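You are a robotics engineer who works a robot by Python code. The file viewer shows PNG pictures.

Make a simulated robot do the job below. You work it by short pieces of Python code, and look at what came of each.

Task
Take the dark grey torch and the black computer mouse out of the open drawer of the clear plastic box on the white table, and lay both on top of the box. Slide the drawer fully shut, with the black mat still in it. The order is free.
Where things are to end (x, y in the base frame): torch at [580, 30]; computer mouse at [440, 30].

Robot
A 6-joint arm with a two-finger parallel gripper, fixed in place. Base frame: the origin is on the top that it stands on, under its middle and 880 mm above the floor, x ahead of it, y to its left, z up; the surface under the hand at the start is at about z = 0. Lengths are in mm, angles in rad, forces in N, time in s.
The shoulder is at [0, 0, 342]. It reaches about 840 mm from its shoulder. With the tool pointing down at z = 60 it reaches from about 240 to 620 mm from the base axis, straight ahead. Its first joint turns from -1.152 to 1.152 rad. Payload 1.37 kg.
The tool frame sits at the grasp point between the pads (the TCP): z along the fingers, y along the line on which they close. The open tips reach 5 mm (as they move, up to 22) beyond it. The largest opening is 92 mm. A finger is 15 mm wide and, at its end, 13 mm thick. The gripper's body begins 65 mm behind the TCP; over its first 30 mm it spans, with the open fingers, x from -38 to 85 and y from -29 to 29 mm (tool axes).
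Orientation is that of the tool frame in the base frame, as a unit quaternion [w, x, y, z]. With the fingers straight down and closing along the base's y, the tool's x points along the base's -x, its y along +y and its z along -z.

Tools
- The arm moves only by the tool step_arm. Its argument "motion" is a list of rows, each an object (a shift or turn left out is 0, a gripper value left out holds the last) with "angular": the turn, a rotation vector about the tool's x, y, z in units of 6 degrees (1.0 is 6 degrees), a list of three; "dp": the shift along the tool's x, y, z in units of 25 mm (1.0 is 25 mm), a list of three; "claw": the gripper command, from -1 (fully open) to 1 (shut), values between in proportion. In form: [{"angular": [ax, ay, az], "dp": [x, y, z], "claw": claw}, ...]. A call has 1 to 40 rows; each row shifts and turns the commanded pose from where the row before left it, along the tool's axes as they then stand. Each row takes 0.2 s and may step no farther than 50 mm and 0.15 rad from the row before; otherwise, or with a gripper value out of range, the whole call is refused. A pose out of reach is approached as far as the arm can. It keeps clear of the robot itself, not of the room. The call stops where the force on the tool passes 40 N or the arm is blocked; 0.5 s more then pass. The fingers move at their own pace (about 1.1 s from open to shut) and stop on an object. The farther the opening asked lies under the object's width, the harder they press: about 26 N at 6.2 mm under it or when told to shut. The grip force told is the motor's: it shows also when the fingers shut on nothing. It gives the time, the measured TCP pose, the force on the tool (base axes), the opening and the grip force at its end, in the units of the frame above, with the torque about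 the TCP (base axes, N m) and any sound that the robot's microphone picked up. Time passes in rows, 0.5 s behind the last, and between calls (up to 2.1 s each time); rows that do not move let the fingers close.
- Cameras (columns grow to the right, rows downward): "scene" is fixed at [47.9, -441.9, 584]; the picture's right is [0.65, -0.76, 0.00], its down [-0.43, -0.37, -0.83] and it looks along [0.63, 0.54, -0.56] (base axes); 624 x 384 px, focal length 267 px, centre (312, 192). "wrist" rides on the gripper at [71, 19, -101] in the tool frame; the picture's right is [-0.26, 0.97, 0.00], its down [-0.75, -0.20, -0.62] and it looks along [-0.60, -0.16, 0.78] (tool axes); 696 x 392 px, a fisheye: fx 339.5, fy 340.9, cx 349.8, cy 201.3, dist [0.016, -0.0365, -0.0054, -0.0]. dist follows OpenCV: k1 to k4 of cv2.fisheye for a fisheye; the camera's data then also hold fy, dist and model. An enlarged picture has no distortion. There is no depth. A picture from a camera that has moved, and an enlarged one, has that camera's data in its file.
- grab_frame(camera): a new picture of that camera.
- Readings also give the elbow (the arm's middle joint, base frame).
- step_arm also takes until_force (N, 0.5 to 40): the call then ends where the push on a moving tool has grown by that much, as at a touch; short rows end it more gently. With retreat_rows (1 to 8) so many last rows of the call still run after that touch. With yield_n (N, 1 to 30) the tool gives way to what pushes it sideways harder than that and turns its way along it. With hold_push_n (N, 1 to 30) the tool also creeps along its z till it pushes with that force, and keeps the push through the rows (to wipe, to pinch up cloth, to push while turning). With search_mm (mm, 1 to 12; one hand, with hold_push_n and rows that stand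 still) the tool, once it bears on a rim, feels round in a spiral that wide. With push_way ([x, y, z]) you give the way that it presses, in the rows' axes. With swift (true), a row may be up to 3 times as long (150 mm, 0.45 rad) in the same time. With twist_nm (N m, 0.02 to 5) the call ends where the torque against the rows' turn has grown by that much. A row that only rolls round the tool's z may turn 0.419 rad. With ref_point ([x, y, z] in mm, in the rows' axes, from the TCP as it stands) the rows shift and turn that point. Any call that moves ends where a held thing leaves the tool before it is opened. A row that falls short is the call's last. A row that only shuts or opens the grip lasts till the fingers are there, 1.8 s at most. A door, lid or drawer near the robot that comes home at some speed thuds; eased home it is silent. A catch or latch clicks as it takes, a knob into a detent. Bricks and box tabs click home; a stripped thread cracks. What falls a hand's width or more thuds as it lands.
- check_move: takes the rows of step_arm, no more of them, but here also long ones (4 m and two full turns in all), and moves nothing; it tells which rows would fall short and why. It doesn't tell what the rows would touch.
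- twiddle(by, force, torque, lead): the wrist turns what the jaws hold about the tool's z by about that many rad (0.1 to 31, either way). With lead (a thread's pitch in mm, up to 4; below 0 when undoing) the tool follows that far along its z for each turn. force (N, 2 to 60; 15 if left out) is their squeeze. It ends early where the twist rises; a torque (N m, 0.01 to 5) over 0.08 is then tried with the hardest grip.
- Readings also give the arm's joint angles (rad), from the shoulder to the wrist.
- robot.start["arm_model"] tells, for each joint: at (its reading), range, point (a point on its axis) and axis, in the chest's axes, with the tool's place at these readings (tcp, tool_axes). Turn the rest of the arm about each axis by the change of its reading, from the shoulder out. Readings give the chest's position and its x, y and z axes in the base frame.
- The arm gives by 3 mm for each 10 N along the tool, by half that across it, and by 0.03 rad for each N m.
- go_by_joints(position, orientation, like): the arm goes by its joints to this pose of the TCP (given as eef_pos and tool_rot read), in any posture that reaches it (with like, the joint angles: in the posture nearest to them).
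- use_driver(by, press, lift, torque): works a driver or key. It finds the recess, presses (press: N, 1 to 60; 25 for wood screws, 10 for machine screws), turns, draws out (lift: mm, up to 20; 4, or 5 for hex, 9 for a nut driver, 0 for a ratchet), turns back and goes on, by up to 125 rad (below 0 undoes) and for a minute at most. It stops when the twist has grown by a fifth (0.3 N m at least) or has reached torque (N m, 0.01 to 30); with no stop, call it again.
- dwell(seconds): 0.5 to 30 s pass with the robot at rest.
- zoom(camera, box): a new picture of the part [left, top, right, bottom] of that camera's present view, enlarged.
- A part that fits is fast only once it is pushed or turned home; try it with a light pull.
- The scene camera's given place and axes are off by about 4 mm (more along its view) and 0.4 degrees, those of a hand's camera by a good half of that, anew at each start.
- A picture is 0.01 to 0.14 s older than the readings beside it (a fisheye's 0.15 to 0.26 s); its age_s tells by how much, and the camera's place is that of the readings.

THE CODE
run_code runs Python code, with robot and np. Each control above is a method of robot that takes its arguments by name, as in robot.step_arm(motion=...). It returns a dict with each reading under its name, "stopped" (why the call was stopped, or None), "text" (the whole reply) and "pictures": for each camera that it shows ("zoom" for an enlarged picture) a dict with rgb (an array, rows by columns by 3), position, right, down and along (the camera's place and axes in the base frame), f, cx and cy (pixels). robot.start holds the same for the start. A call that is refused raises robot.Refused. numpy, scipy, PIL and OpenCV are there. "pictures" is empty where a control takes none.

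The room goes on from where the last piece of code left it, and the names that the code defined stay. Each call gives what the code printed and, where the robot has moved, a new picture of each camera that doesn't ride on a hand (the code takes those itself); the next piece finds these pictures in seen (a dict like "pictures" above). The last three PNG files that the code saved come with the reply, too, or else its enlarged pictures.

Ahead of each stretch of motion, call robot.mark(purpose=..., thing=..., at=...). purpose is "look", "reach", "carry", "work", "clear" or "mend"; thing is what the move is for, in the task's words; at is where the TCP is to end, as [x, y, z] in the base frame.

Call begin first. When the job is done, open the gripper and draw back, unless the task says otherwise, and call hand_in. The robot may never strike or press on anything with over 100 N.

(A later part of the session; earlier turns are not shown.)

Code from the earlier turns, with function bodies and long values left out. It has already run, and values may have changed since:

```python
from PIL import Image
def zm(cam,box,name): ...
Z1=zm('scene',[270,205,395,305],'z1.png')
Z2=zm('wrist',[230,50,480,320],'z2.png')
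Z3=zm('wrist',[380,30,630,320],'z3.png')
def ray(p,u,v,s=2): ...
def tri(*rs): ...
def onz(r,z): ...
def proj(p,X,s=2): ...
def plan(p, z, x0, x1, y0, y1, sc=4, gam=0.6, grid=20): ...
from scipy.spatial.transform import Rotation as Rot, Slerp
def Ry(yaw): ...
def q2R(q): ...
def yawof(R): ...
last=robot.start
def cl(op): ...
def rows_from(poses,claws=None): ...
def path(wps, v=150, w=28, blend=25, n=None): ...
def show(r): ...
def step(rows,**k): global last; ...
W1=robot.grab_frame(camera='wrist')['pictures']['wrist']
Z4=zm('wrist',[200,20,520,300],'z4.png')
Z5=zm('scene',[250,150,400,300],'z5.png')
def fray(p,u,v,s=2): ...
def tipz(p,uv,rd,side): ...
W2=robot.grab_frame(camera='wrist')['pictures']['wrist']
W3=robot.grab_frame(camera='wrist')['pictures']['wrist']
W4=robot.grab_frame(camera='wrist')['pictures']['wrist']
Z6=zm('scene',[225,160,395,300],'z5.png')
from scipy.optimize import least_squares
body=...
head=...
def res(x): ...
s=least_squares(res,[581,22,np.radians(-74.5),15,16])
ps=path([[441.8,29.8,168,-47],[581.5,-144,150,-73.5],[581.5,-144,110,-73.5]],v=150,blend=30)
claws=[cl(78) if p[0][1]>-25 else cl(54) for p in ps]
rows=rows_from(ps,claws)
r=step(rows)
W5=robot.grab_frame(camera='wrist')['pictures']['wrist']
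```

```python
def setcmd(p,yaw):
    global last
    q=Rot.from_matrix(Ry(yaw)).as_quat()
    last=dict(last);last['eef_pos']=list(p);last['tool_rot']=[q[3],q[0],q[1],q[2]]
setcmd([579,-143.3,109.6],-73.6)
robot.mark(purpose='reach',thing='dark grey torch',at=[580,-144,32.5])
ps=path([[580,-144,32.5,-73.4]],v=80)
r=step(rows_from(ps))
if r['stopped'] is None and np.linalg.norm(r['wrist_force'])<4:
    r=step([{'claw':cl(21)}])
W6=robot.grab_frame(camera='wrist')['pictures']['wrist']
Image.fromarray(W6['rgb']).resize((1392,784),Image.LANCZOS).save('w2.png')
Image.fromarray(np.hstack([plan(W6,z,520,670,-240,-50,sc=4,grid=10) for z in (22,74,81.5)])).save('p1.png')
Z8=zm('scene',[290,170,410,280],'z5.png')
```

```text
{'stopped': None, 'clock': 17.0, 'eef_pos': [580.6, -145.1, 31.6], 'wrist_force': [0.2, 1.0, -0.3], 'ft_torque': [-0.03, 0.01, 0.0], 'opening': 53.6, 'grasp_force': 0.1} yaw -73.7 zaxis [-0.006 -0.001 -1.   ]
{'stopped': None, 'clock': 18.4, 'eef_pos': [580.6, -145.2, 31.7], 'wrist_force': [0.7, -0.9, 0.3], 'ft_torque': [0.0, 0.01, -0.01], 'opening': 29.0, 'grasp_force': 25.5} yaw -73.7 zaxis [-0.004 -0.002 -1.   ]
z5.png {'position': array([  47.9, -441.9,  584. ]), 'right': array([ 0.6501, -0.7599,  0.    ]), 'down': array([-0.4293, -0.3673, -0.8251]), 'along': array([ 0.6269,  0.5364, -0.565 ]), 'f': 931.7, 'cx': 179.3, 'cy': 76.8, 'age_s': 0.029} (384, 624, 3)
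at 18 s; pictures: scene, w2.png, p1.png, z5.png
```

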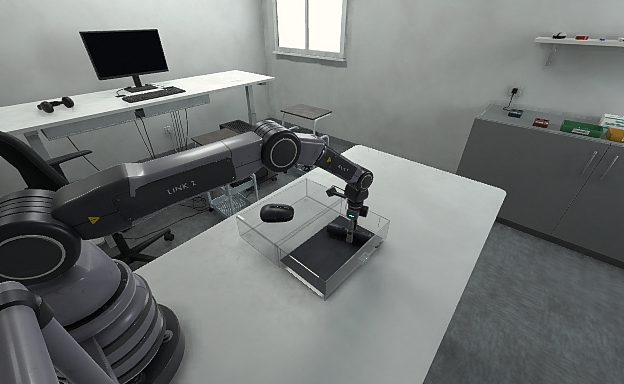

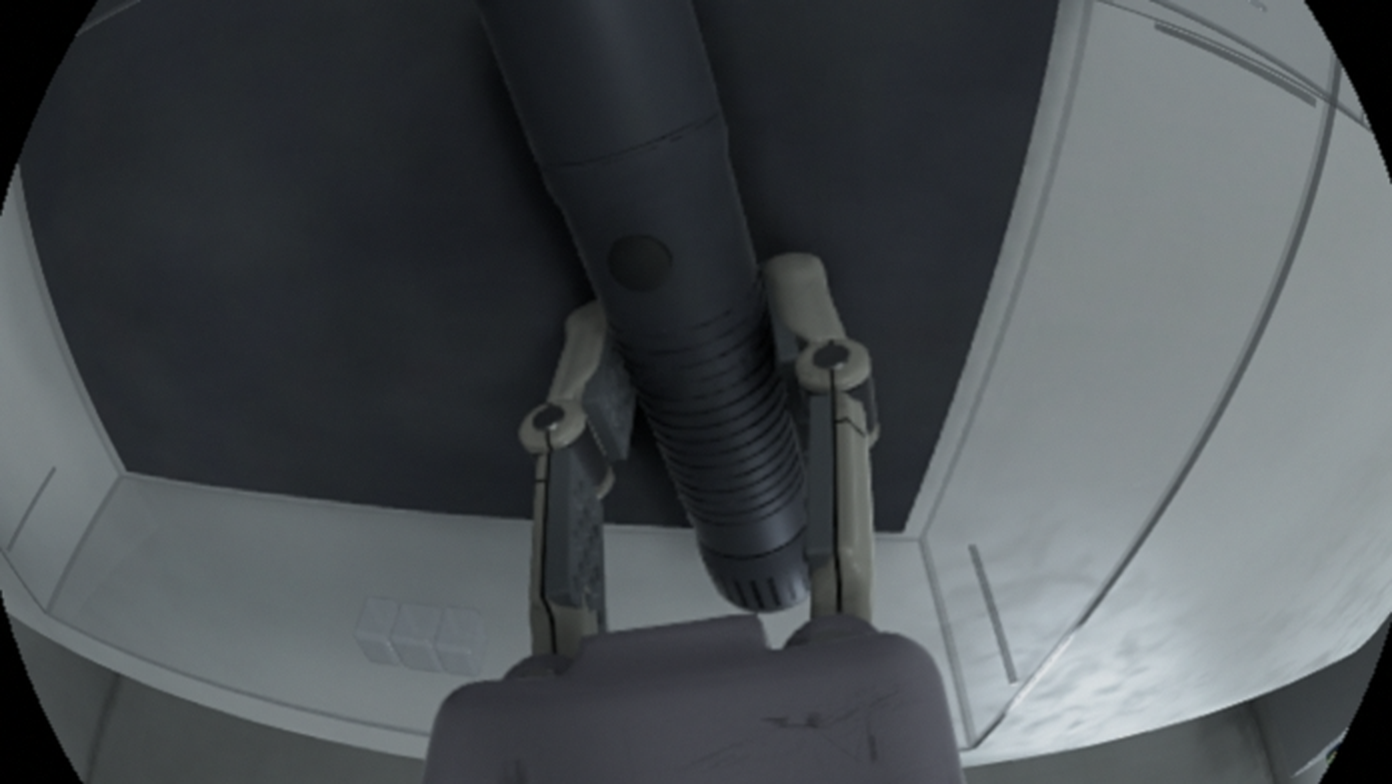

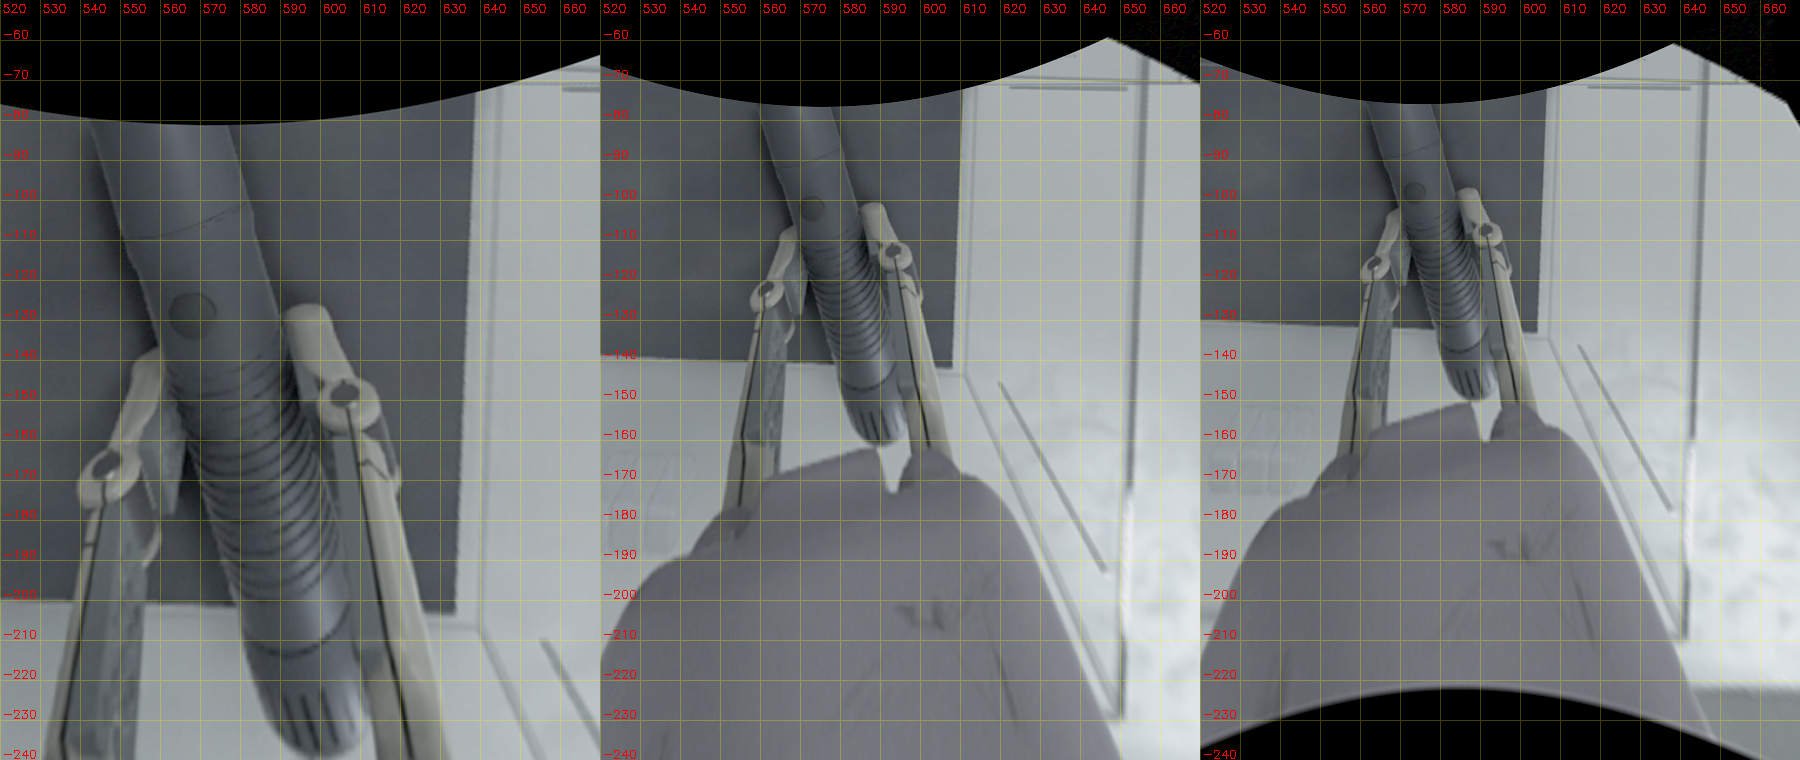

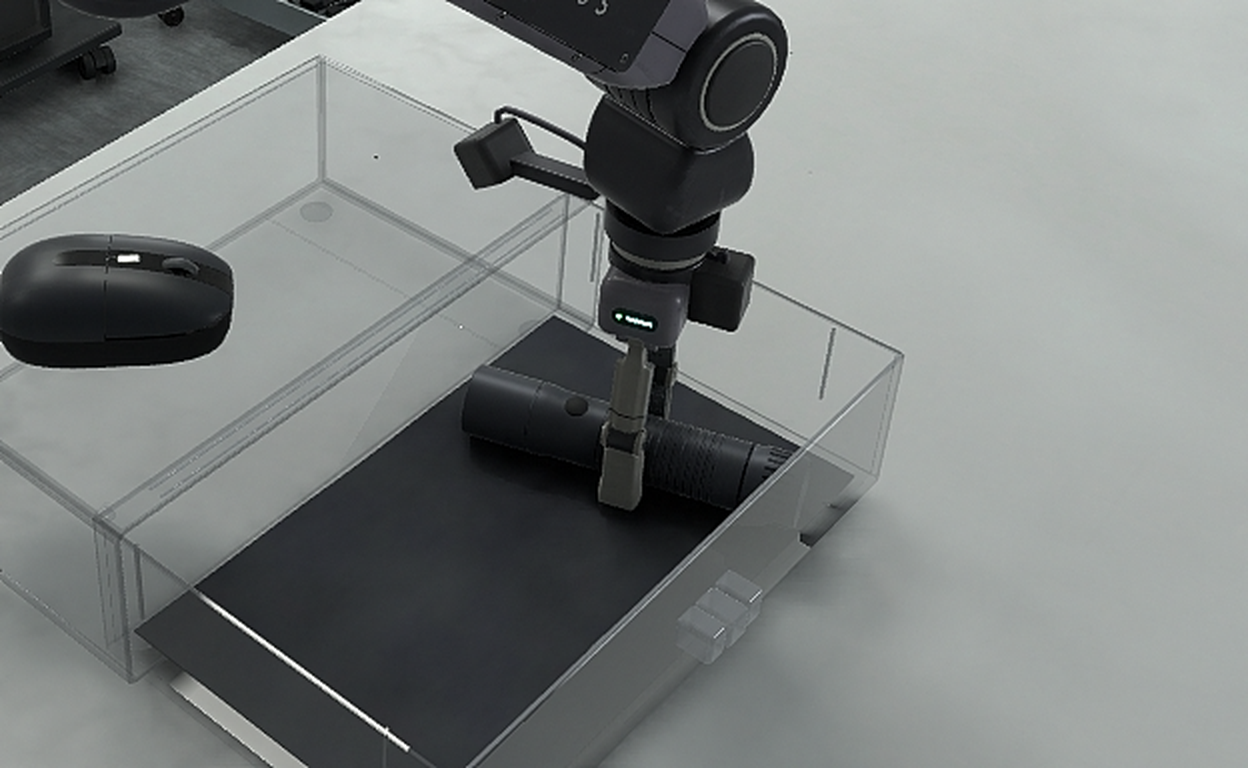

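```python
setcmd([580,-144.3,32.3],-73.5)
robot.mark(purpose='carry',thing='dark grey torch',at=[580,29.5,106])
ps=path([[579.5,-144.3,41,-72.5],[570,-144.3,68,-51],[570,-144.3,148,-47],[580,29.5,146,-47],[580,29.5,114,-47]],v=125,w=24,blend=30)
rows=rows_from(ps);c=robot.check_move(motion=rows)['text'];print(len(rows),c)
assert 'every row' in c
r=step(rows)
W7=robot.grab_frame(camera='wrist')['pictures']['wrist']
Image.fromarray(W7['rgb']).resize((1392,784),Image.LANCZOS).save('w1.png')
if r['stopped'] is None and r['opening']>26:
    setcmd([580,29.5,114],-47)
    ps=[(np.array([580,29.5,z]),Ry(-47)) for z in (112,110,108.5,107,106,105,104,103,102,101)]
    r=step(rows_from(ps),until_force=2.5)
    print(r['text'])
W8=robot.grab_frame(camera='wrist')['pictures']['wrist']
Image.fromarray(W8['rgb']).resize((1392,784),Image.LANCZOS).save('w2.png')
Z9=zm('scene',[225,160,395,300],'z5.png')
```

```text
18 every row is in reach
{'stopped': None, 'clock': 22.3, 'eef_pos': [579.6, 30.1, 113.3], 'wrist_force': [0.3, 1.1, -1.5], 'ft_torque': [0.01, 0.0, 0.04], 'opening': 29.0, 'grasp_force': 25.9} yaw -47.0 zaxis [-0.007  0.005 -1.   ]
{'stopped': "stopped in row 6: the force on the tool changed by as much as was asked; the commanded pose now lies on the row's line, as far along as the tool got", 'clock': 24.0, 'eef_pos': [581.1, 29.3, 107.9], 'wrist_force': [-0.3, 0.5, -0.5], 'ft_torque': [-0.02, -0.01, -0.01], 'opening': 29.0, 'grasp_force': 25.0} yaw -47.0 zaxis [-0.005  0.004 -1.   ]
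clock: 24.0
eef_pos: [581.1, 29.3, 107.9]
tool_rot: [-0.003, 0.399, 0.917, 0.001]
wrist_force: [-0.3, 0.5, -0.5]
ft_torque: [-0.02, -0.01, -0.01]
opening: 29.0
grasp_force: 25.0
joint angles: [-0.049, 1.176, 0.0, 1.063, 0.005, 0.911, 0.867]
elbow: [343.5, 15.5, 450.6]
joints allow a turn about the tool's z of: [2.094, -3.84]
chest position: [0.9, -1.1, 342.0]
chest axes: [[1.0, 0.0, 0.0], [0.0, 1.0, 0.0], [0.0, 0.0, 1.0]]
stopped in row 6: the force on the tool changed by as much as was asked; the commanded pose now lies on the row's line, as far along as the tool got
z5.png {'position': array([  47.9, -441.9,  584. ]), 'right': array([ 0.6501, -0.7599,  0.    ]), 'down': array([-0.4293, -0.3673, -0.8251]), 'along': array([ 0.6269,  0.5364, -0.565 ]), 'f': 732.1, 'cx': 317.5, 'cy': 87.8, 'age_s': 0.038} (384, 624, 3)
at 24 s; pictures: scene, w1.png, w2.png, z5.png
```

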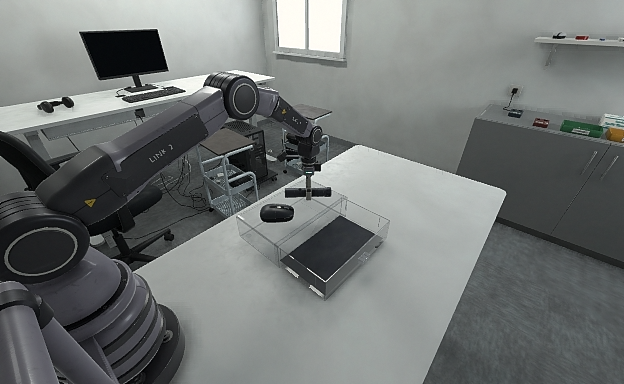

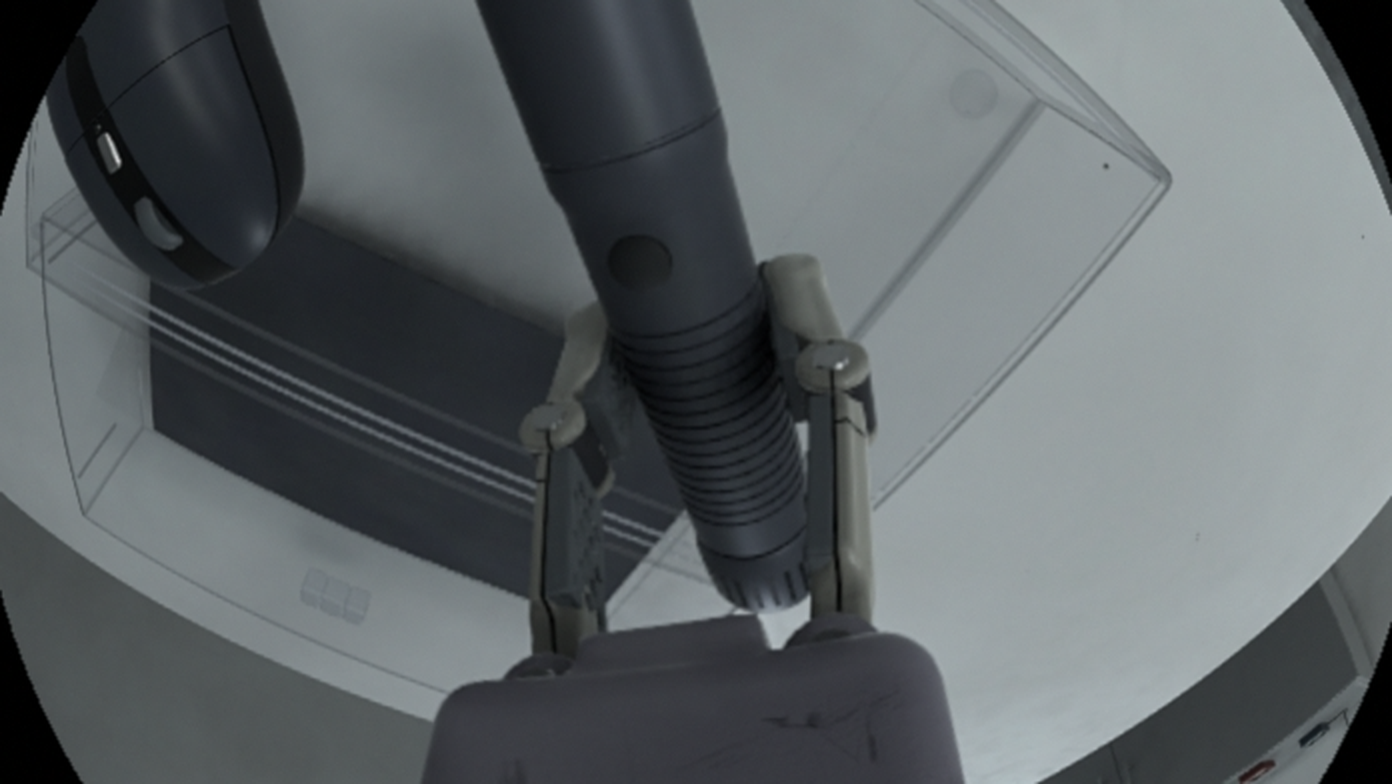

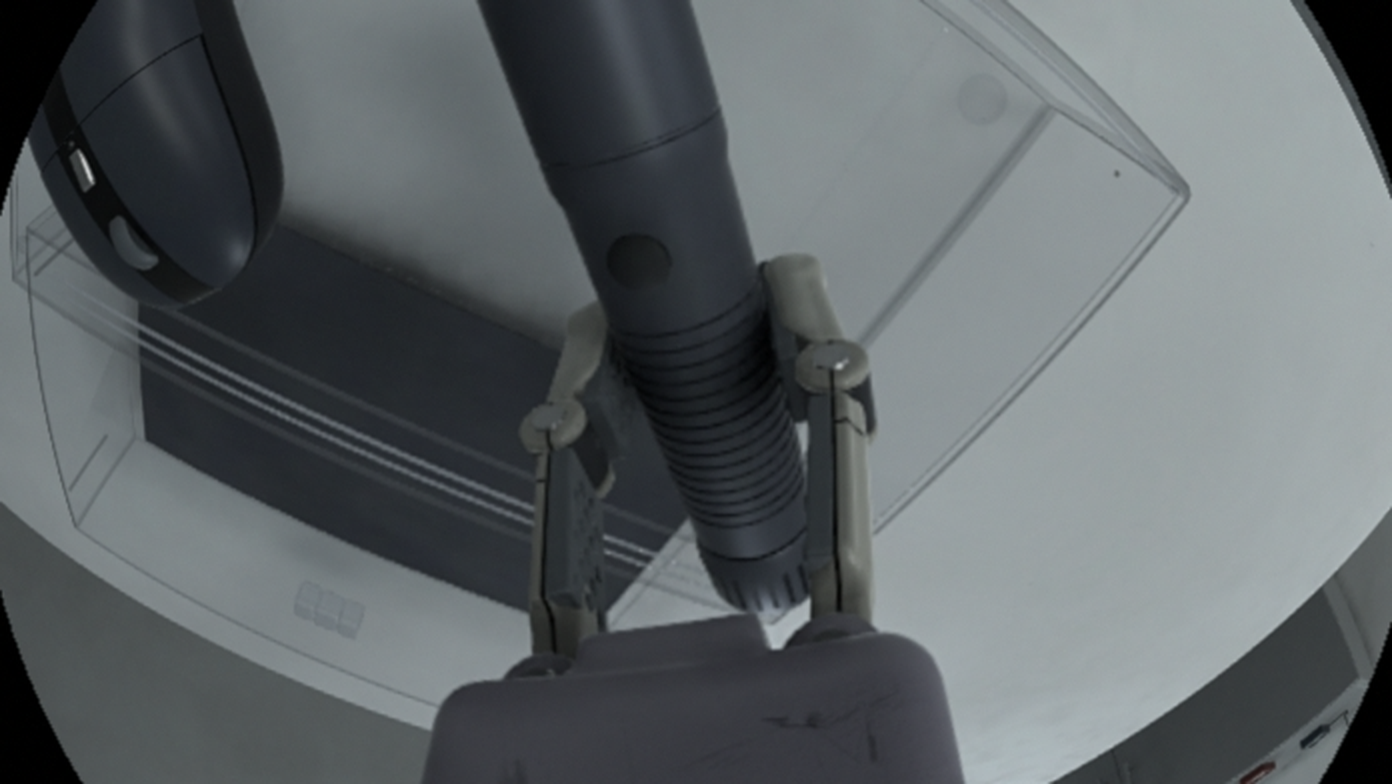

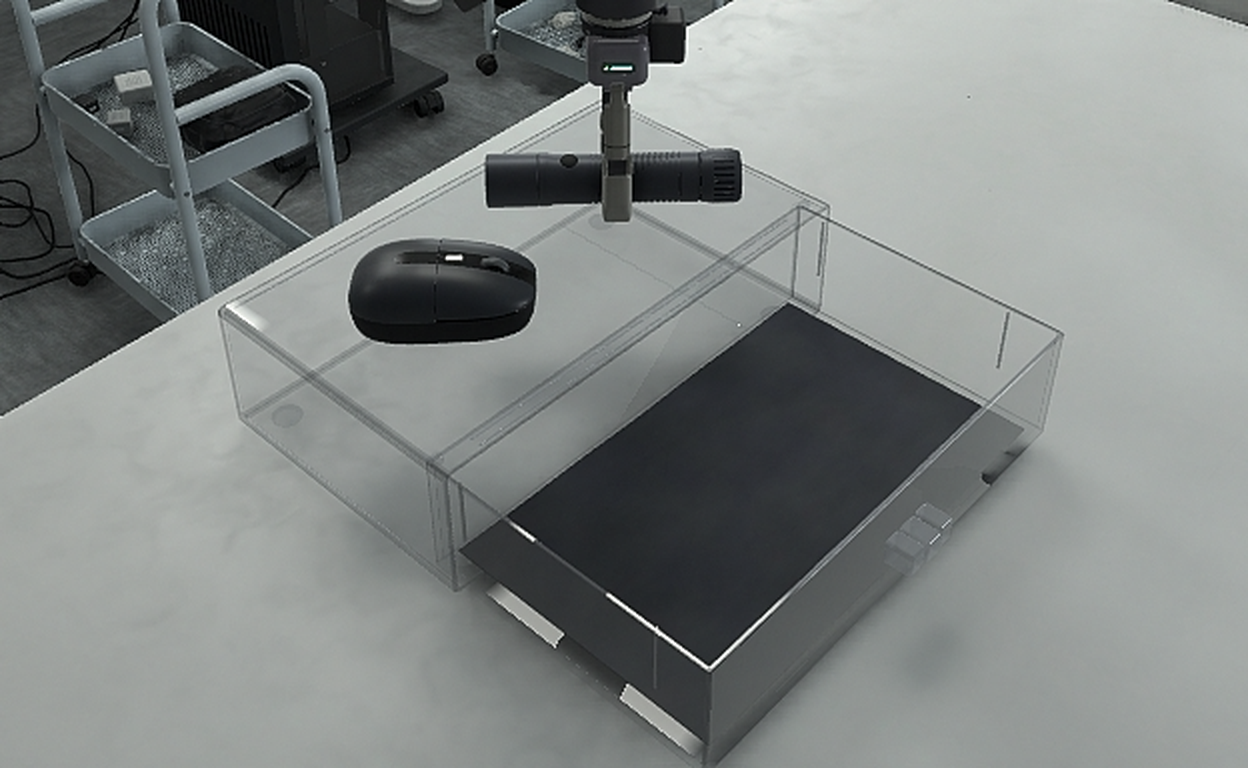

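```python
robot.mark(purpose='clear',thing='dark grey torch',at=[581,29.3,107.3])
r=step([{'dp':[0,0,0.6/25],'claw':cl(26)},{'claw':cl(31)},{'claw':cl(36)},{'claw':cl(42)}])
Wa=robot.grab_frame(camera='wrist')['pictures']['wrist']
Image.fromarray(Wa['rgb']).resize((1392,784),Image.LANCZOS).save('w1.png')
```

```text
{'stopped': None, 'clock': 25.3, 'eef_pos': [579.8, 30.0, 106.9], 'wrist_force': [-0.2, 0.0, -0.6], 'ft_torque': [0.0, -0.01, 0.02], 'opening': 41.5, 'grasp_force': 0.1} yaw -47.0 zaxis [-0.005  0.004 -1.   ]
at 25 s; pictures: scene, w1.png
```

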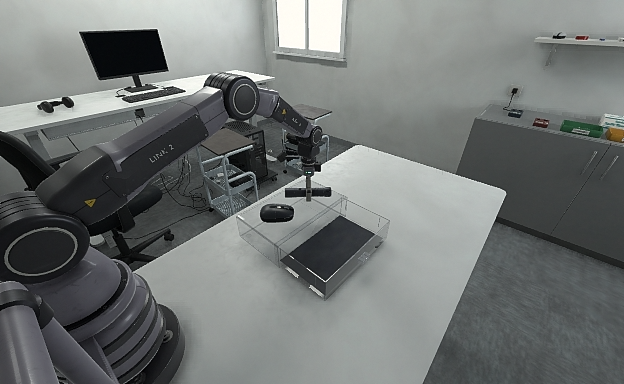

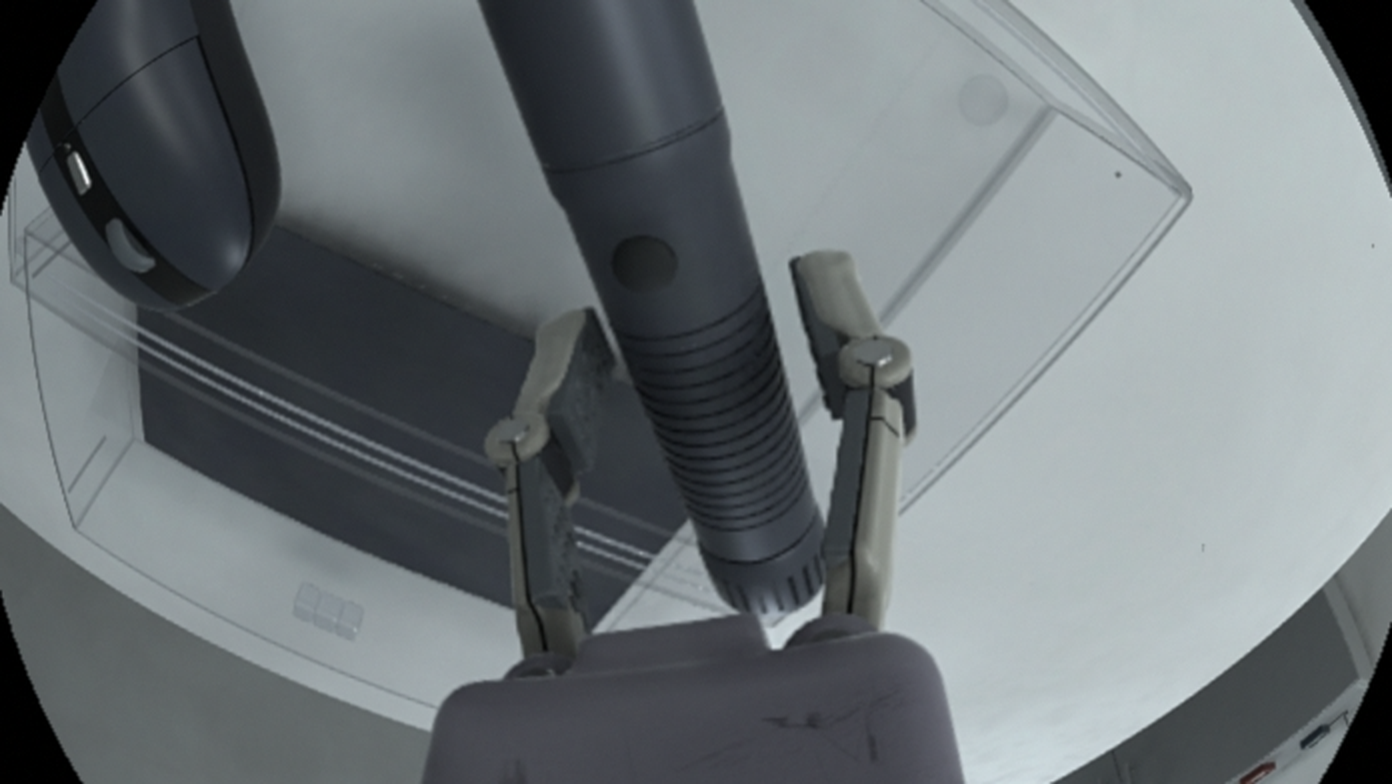

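```python
g=robot.grab_frame(camera='wrist');Wb=g['pictures']['wrist'];print(g['text'])
Image.fromarray(Wb['rgb']).resize((1392,784),Image.LANCZOS).save('w2.png')
Zh=zm('scene',[335,235,400,285],'z5.png')
Image.fromarray(np.vstack([np.hstack([plan(p,z,460,550,-260,-200,sc=6,grid=10,gam=1) for p in (Z2,Z4,Zh)]) for z in (40,46,52)])).save('p1.png')
```

```text
taken
z5.png {'position': array([  47.9, -441.9,  584. ]), 'right': array([ 0.6501, -0.7599,  0.    ]), 'down': array([-0.4293, -0.3673, -0.8251]), 'along': array([ 0.6269,  0.5364, -0.565 ]), 'f': 2049.8, 'cx': -114.2, 'cy': -330.2, 'age_s': 0.048} (384, 624, 3)
at 25 s; pictures: w2.png, z5.png, p1.png
```

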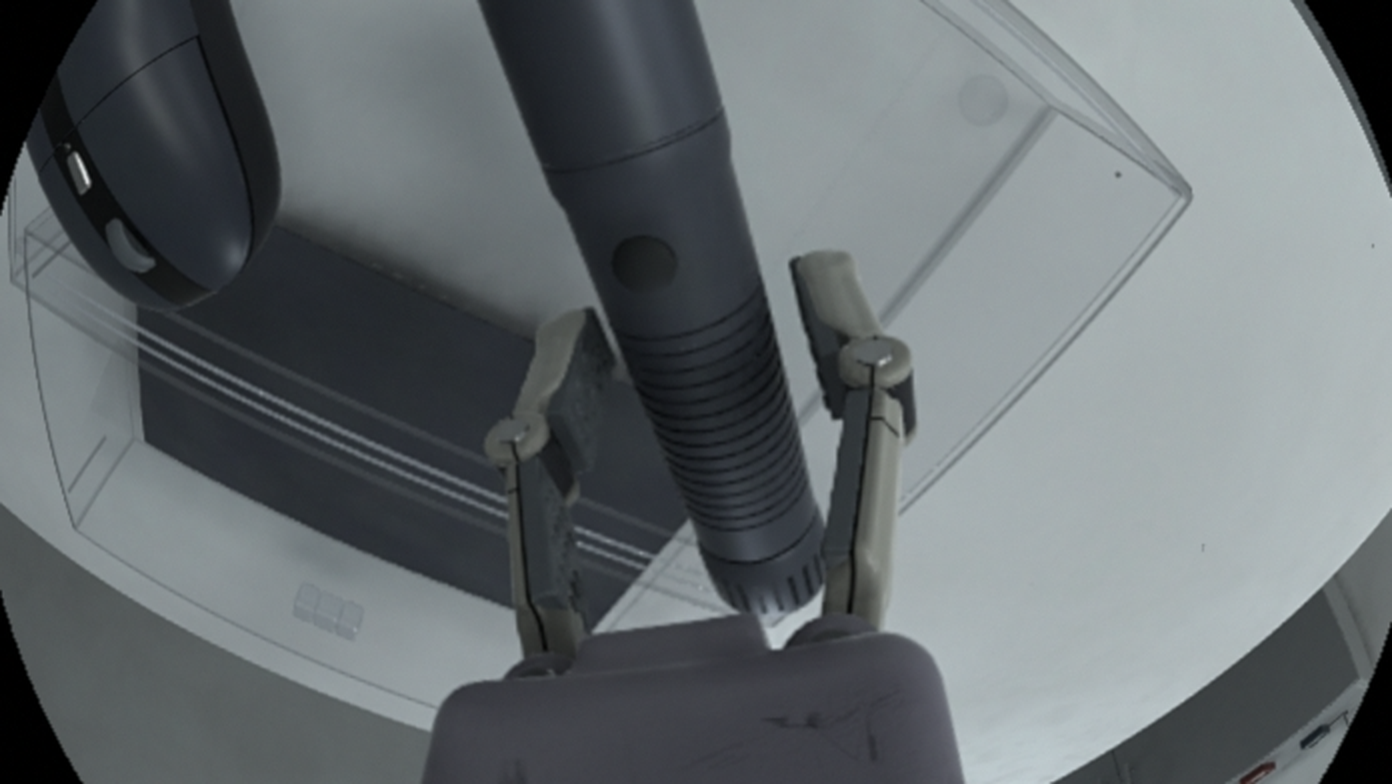

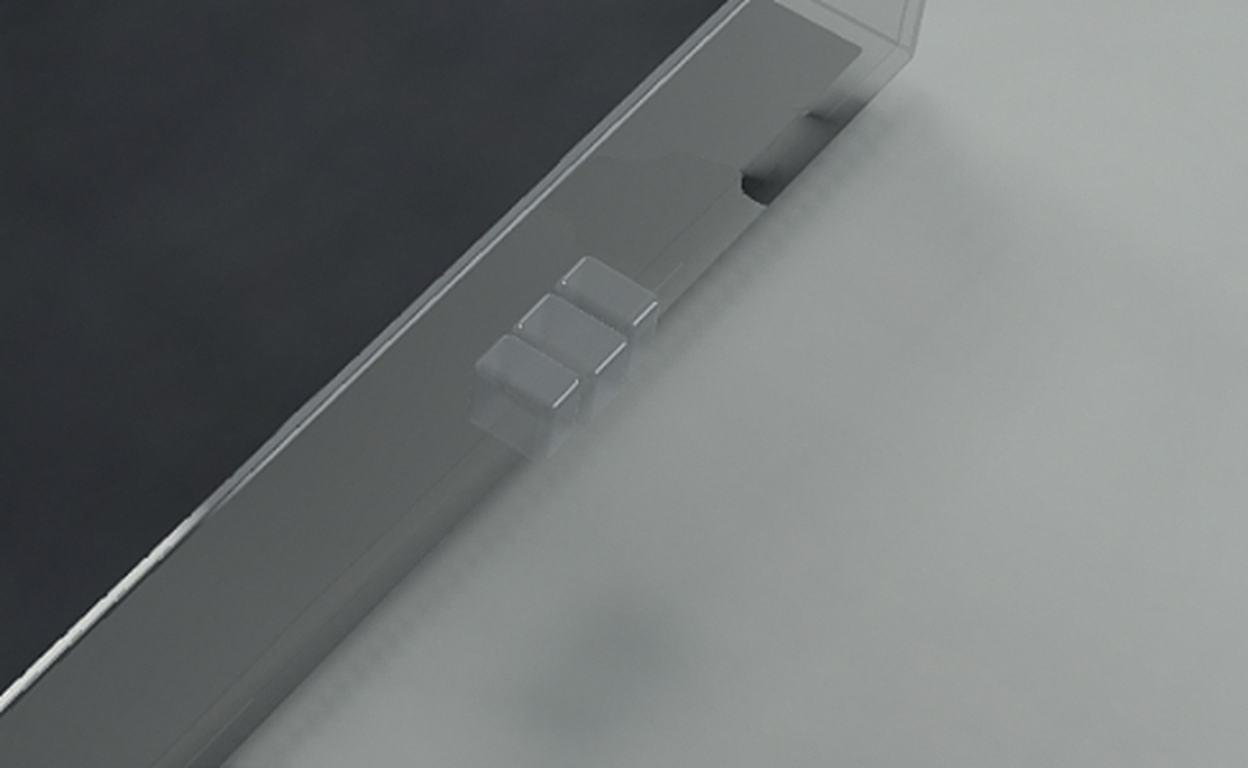

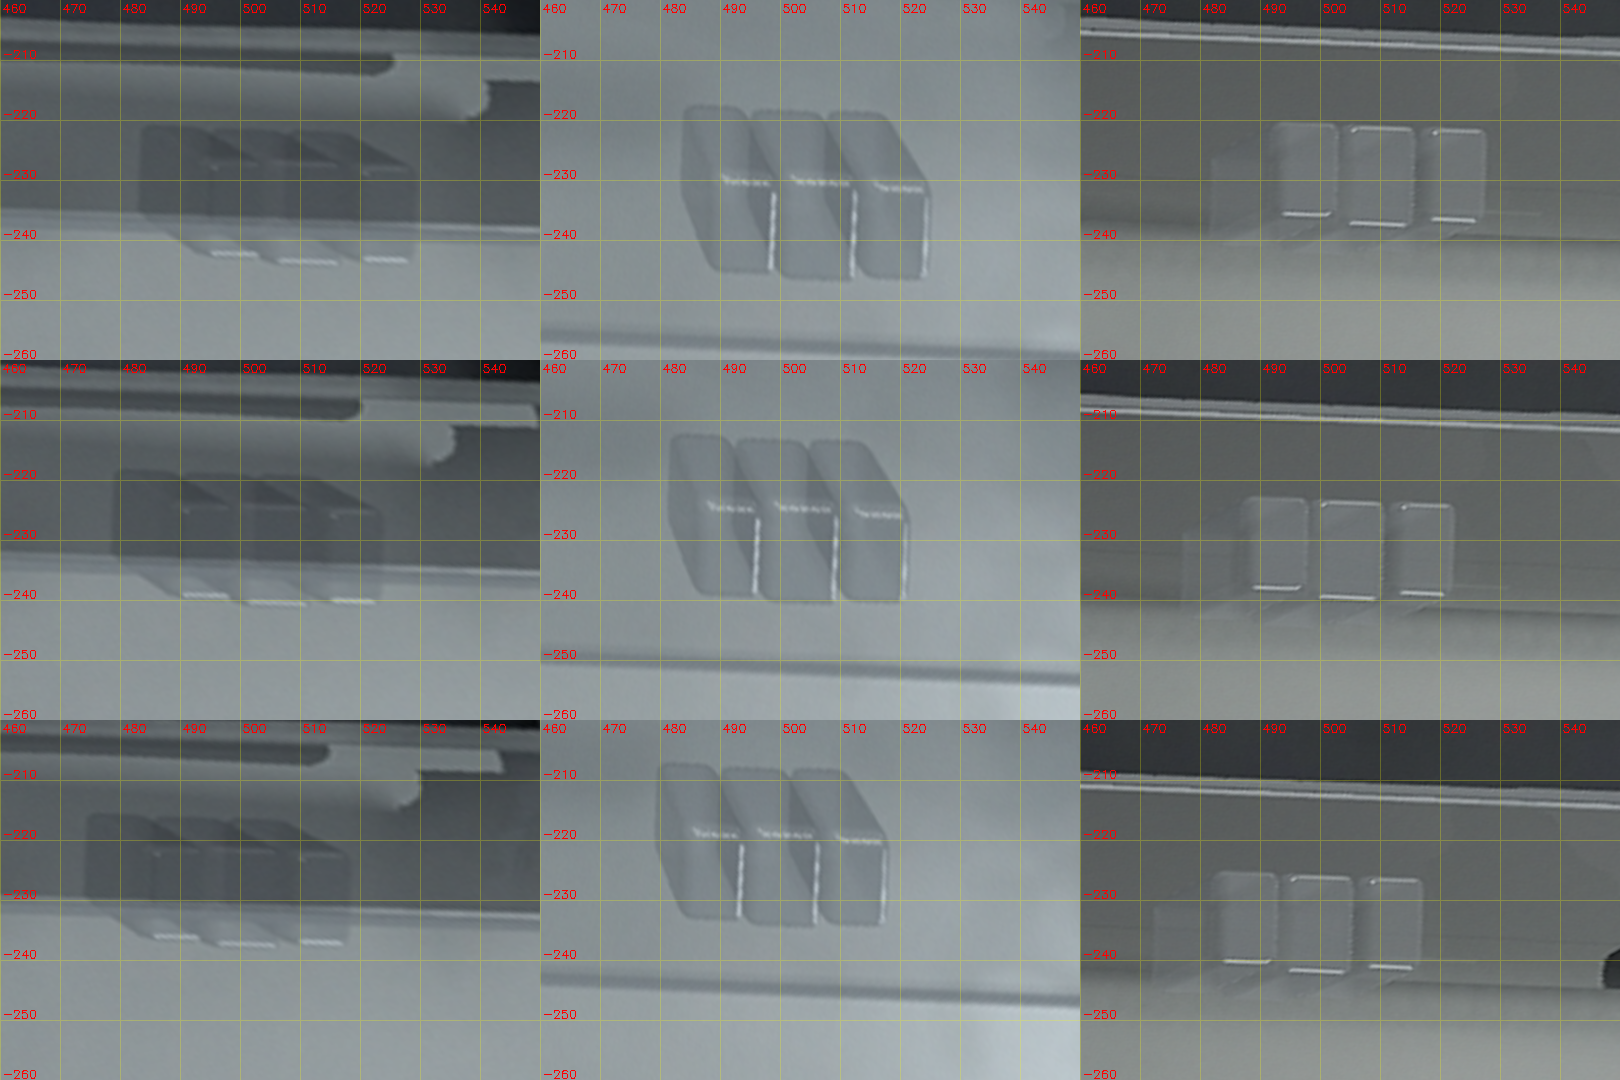

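```python
setcmd([580,29.6,107.2],-47)
robot.mark(purpose='reach',thing='drawer',at=[503.5,-268,49])
ps=path([[580,29.6,172,-47],[503.5,-268,140,-2.3],[503.5,-268,49,-2.3]],v=160,blend=32)
claws=[None if p[0][1]>-15 else 1.0 for p in ps]
rows=rows_from(ps,claws);c=robot.check_move(motion=rows)['text'];print(len(rows),c)
print([p[0].round().tolist() for p in ps])
assert 'every row' in c
r=step(rows)
W9=robot.grab_frame(camera='wrist')['pictures']['wrist']
Image.fromarray(W9['rgb']).resize((1392,784),Image.LANCZOS).save('w2.png')
Z10=zm('scene',[225,160,405,305],'z5.png')
```

```text
17 every row is in reach
[[580.0, 30.0, 112.0], [580.0, 30.0, 128.0], [579.0, 27.0, 154.0], [573.0, 3.0, 169.0], [565.0, -27.0, 166.0], [558.0, -57.0, 163.0], [550.0, -88.0, 159.0], [542.0, -118.0, 156.0], [534.0, -148.0, 153.0], [526.0, -179.0, 150.0], [519.0, -209.0, 146.0], [511.0, -239.0, 143.0], [504.0, -264.0, 127.0], [504.0, -268.0, 96.0], [504.0, -268.0, 70.0], [504.0, -268.0, 54.0], [504.0, -268.0, 49.0]]
{'stopped': None, 'clock': 29.0, 'eef_pos': [502.6, -267.1, 48.8], 'wrist_force': [-0.6, -0.5, 0.1], 'ft_torque': [0.0, -0.03, 0.01], 'opening': 0.0, 'grasp_force': 14.1} yaw -2.5 zaxis [-0.006  0.    -1.   ]
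z5.png {'position': array([  47.9, -441.9,  584. ]), 'right': array([ 0.6501, -0.7599,  0.    ]), 'down': array([-0.4293, -0.3673, -0.8251]), 'along': array([ 0.6269,  0.5364, -0.565 ]), 'f': 706.8, 'cx': 304.1, 'cy': 84.7, 'age_s': 0.043} (384, 624, 3)
at 29 s; pictures: scene, w2.png, z5.png
```

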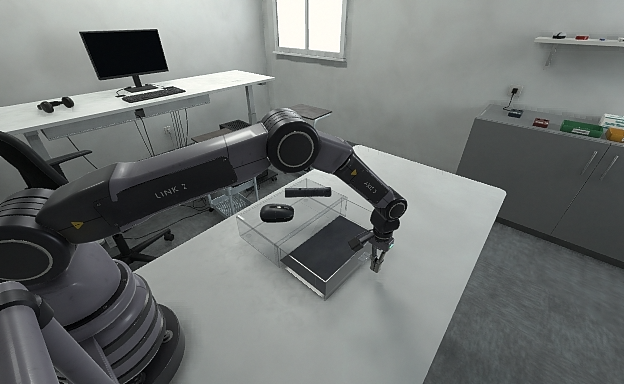

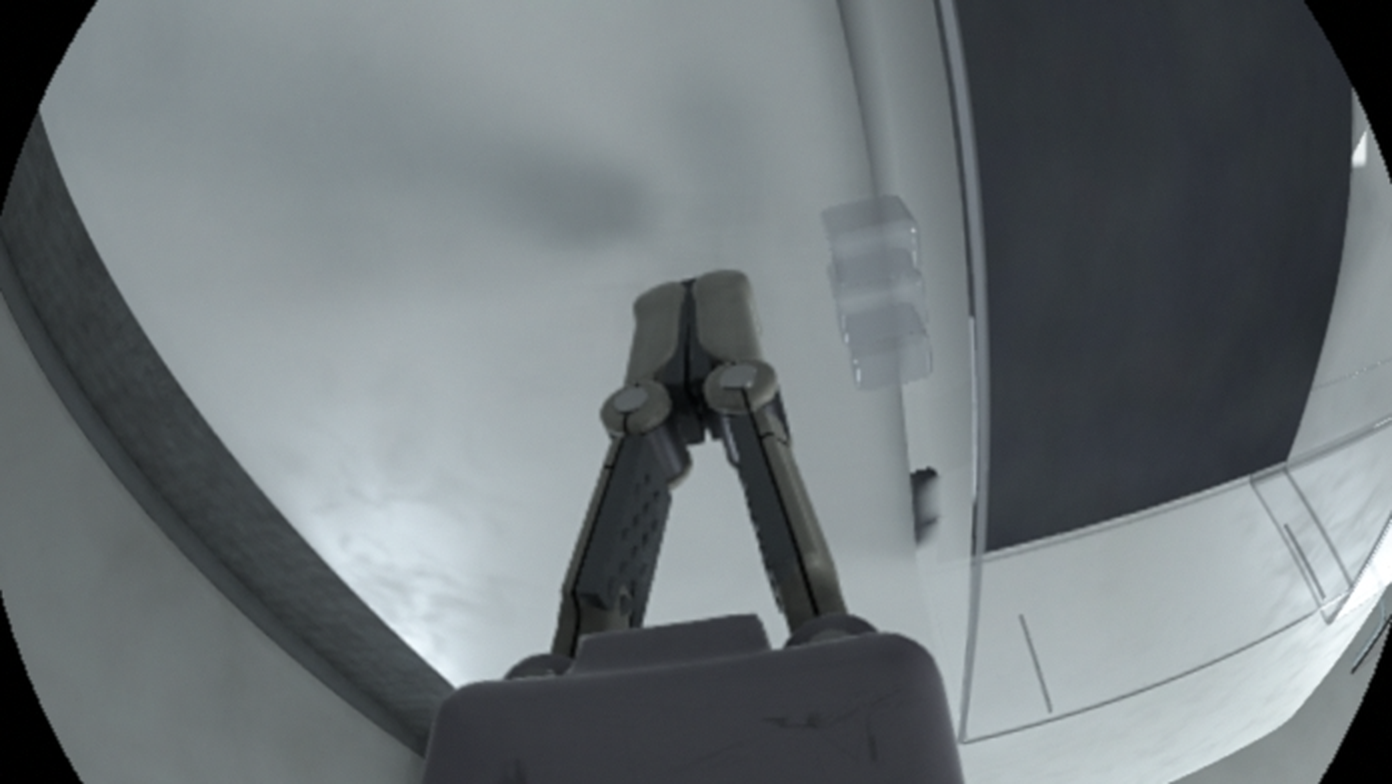

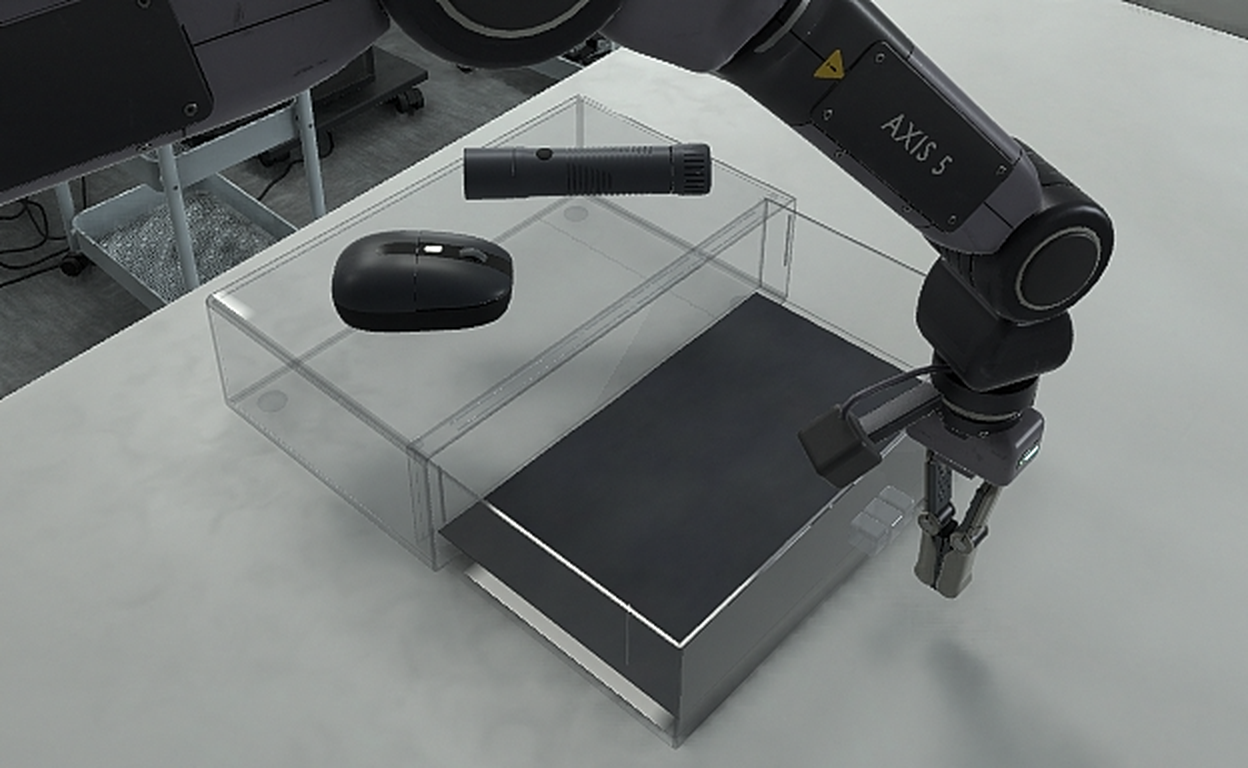

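```python
setcmd([503.5,-268,49],-2.3)
robot.mark(purpose='work',thing='drawer',at=[510.5,-92,49])
def line(y): return np.array([503.5+(y+268)*0.04,y,49.])
ps=[(line(y),Ry(-2.3)) for y in np.arange(-263,-217,5)]
r=step(rows_from(ps),until_force=5);print(r['text'])
W10=robot.grab_frame(camera='wrist')['pictures']['wrist']
Image.fromarray(W10['rgb']).resize((1392,784),Image.LANCZOS).save('w2.png')
Z11=zm('scene',[225,160,405,305],'z5.png')
```

```text
{'stopped': None, 'clock': 31.5, 'eef_pos': [504.7, -218.4, 49.4], 'wrist_force': [-1.4, -1.7, 0.3], 'ft_torque': [0.0, -0.01, 0.02], 'opening': 0.0, 'grasp_force': 14.5} yaw -2.5 zaxis [-0.006  0.002 -1.   ]
clock: 31.5
eef_pos: [504.7, -218.4, 49.4]
tool_rot: [-0.003, 0.022, 1.0, 0.001]
wrist_force: [-1.4, -1.7, 0.3]
ft_torque: [0.0, -0.01, 0.02]
opening: 0.0
grasp_force: 14.5
joint angles: [0.407, 1.213, 0.0, 1.229, -0.003, 0.705, -0.36]
elbow: [319.0, -136.8, 437.9]
joints allow a turn about the tool's z of: [3.316, -2.618]
chest position: [0.9, -1.1, 342.0]
chest axes: [[1.0, 0.0, 0.0], [0.0, 1.0, 0.0], [0.0, 0.0, 1.0]]
z5.png {'position': array([  47.9, -441.9,  584. ]), 'right': array([ 0.6501, -0.7599,  0.    ]), 'down': array([-0.4293, -0.3673, -0.8251]), 'along': array([ 0.6269,  0.5364, -0.565 ]), 'f': 706.8, 'cx': 304.1, 'cy': 84.7, 'age_s': 0.03} (384, 624, 3)
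at 32 s; pictures: scene, w2.png, z5.png
```

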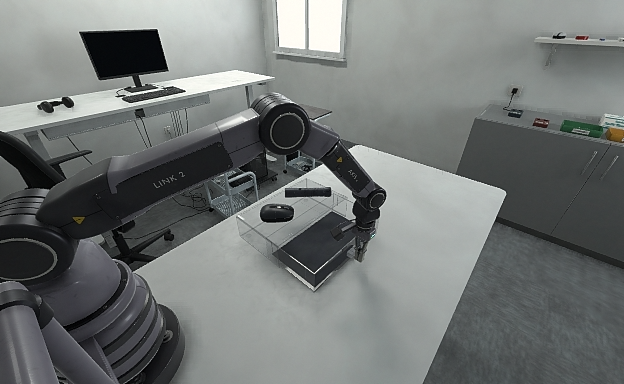

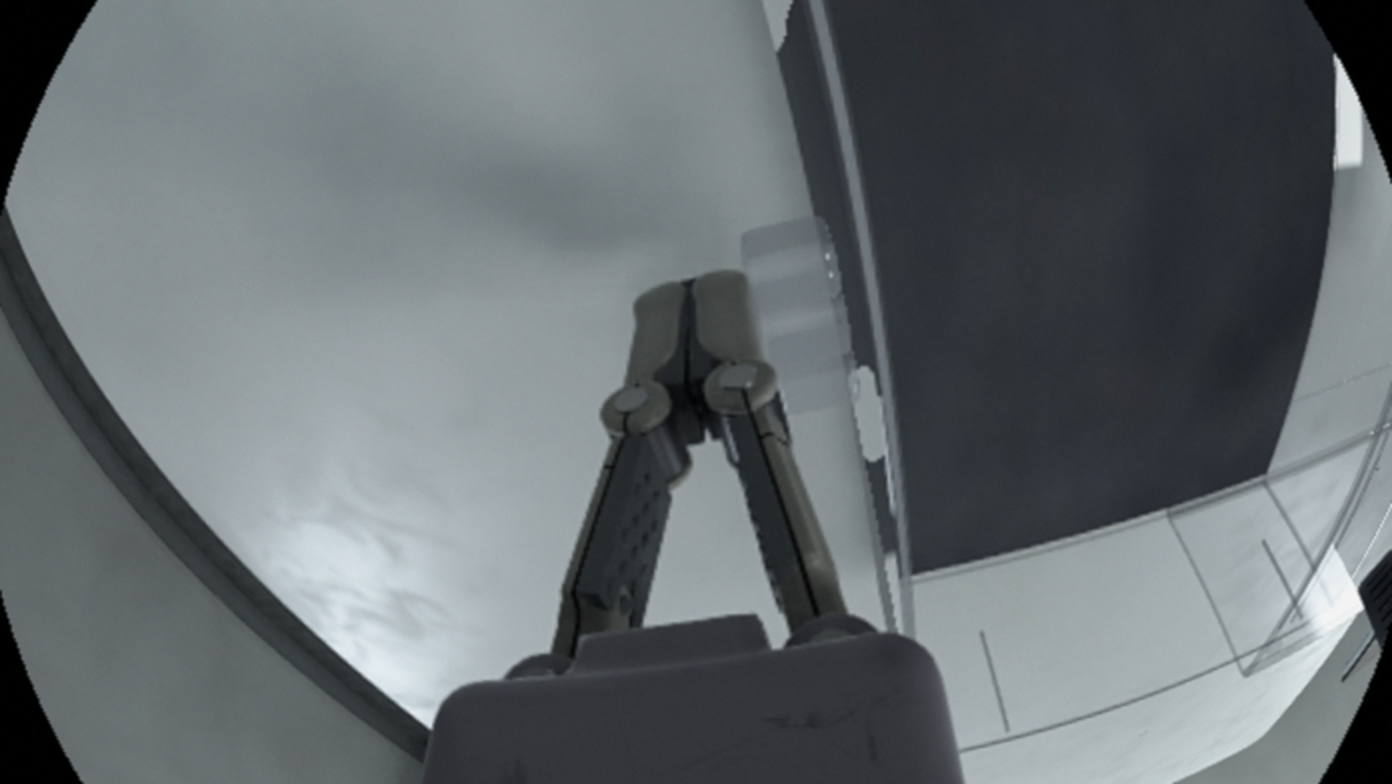

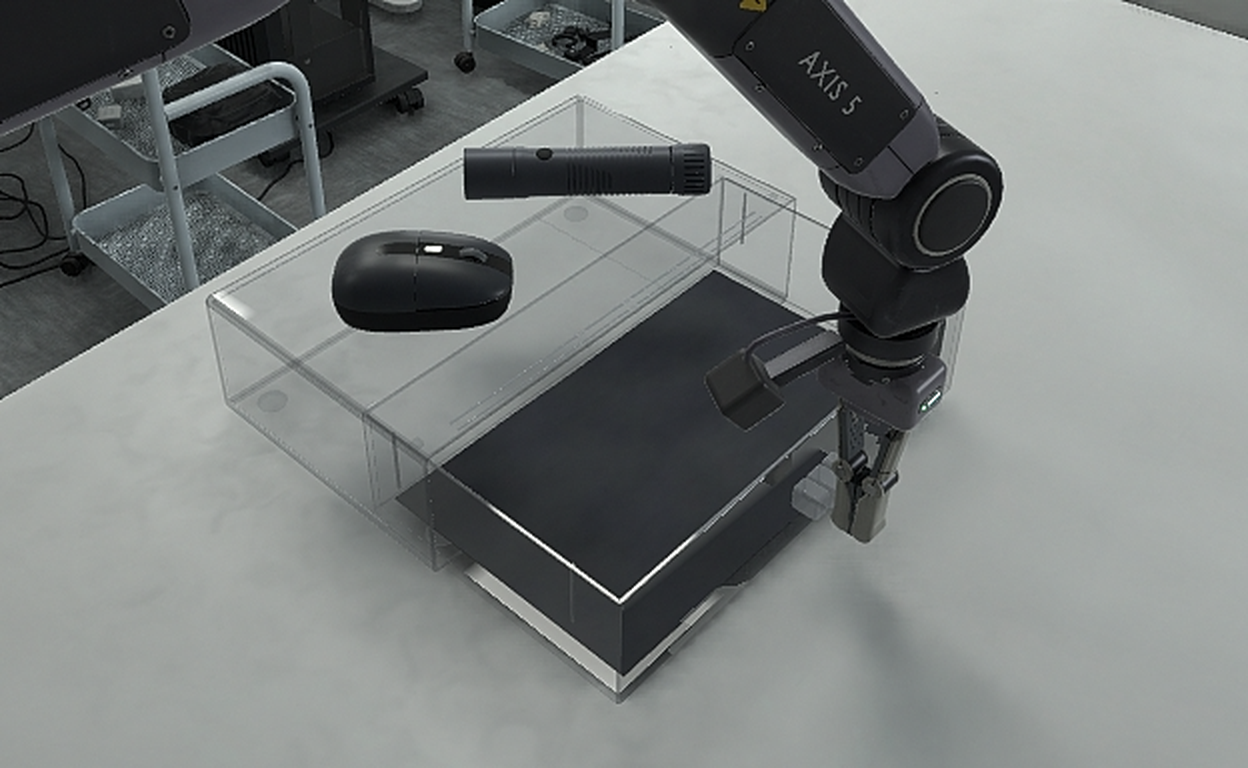

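```python
setcmd(line(-218),-2.3)
robot.mark(purpose='work',thing='drawer',at=[510.5,-92,49])
ys=list(np.arange(-213,-102,5))+[-99.5,-97.2,-95.7,-94.6]+list(np.arange(-93.8,-86.5,0.8))
ps=[(line(y),Ry(-2.3)) for y in ys];print(len(ps))
r=step(rows_from(ps),until_force=3.5);print(r['text'])
W11=robot.grab_frame(camera='wrist')['pictures']['wrist']
Image.fromarray(W11['rgb']).resize((1392,784),Image.LANCZOS).save('w2.png')
Z12=zm('scene',[225,160,405,305],'z5.png')
Z13=zm('scene',[230,205,320,275],'z6.png')
```

```text
37
{'stopped': "stopped in row 34: the force on the tool changed by as much as was asked; the commanded pose now lies on the row's line, as far along as the tool got", 'clock': 38.8, 'eef_pos': [510.4, -92.9, 49.8], 'wrist_force': [-0.1, -0.8, -0.8], 'ft_torque': [0.01, -0.01, 0.02], 'opening': 0.0, 'grasp_force': 14.3} yaw -2.6 zaxis [-0.004  0.    -1.   ]
clock: 38.8
eef_pos: [510.4, -92.9, 49.8]
tool_rot: [-0.002, 0.023, 1.0, 0.0]
wrist_force: [-0.1, -0.8, -0.8]
ft_torque: [0.01, -0.01, 0.02]
opening: 0.0
grasp_force: 14.3
joint angles: [0.178, 1.147, 0.0, 1.41, -0.002, 0.588, -0.133]
elbow: [333.2, -62.2, 461.8]
joints allow a turn about the tool's z of: [3.142, -2.793]
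chest position: [0.9, -1.1, 342.0]
chest axes: [[1.0, 0.0, 0.0], [0.0, 1.0, 0.0], [0.0, 0.0, 1.0]]
stopped in row 34: the force on the tool changed by as much as was asked; the commanded pose now lies on the row's line, as far along as the tool got
z5.png {'position': array([  47.9, -441.9,  584. ]), 'right': array([ 0.6501, -0.7598,  0.    ]), 'down': array([-0.4293, -0.3673, -0.8251]), 'along': array([ 0.6269,  0.5364, -0.565 ]), 'f': 706.8, 'cx': 304.1, 'cy': 84.7, 'age_s': 0.045} (384, 624, 3)
z6.png {'position': array([  47.9, -441.9,  584. ]), 'right': array([ 0.6501, -0.7598,  0.    ]), 'down': array([-0.4293, -0.3673, -0.8251]), 'along': array([ 0.6269,  0.5364, -0.565 ]), 'f': 1464.2, 'cx': 515.0, 'cy': -71.3, 'age_s': 0.045} (384, 624, 3)
at 39 s; pictures: scene, w2.png, z5.png, z6.png
```

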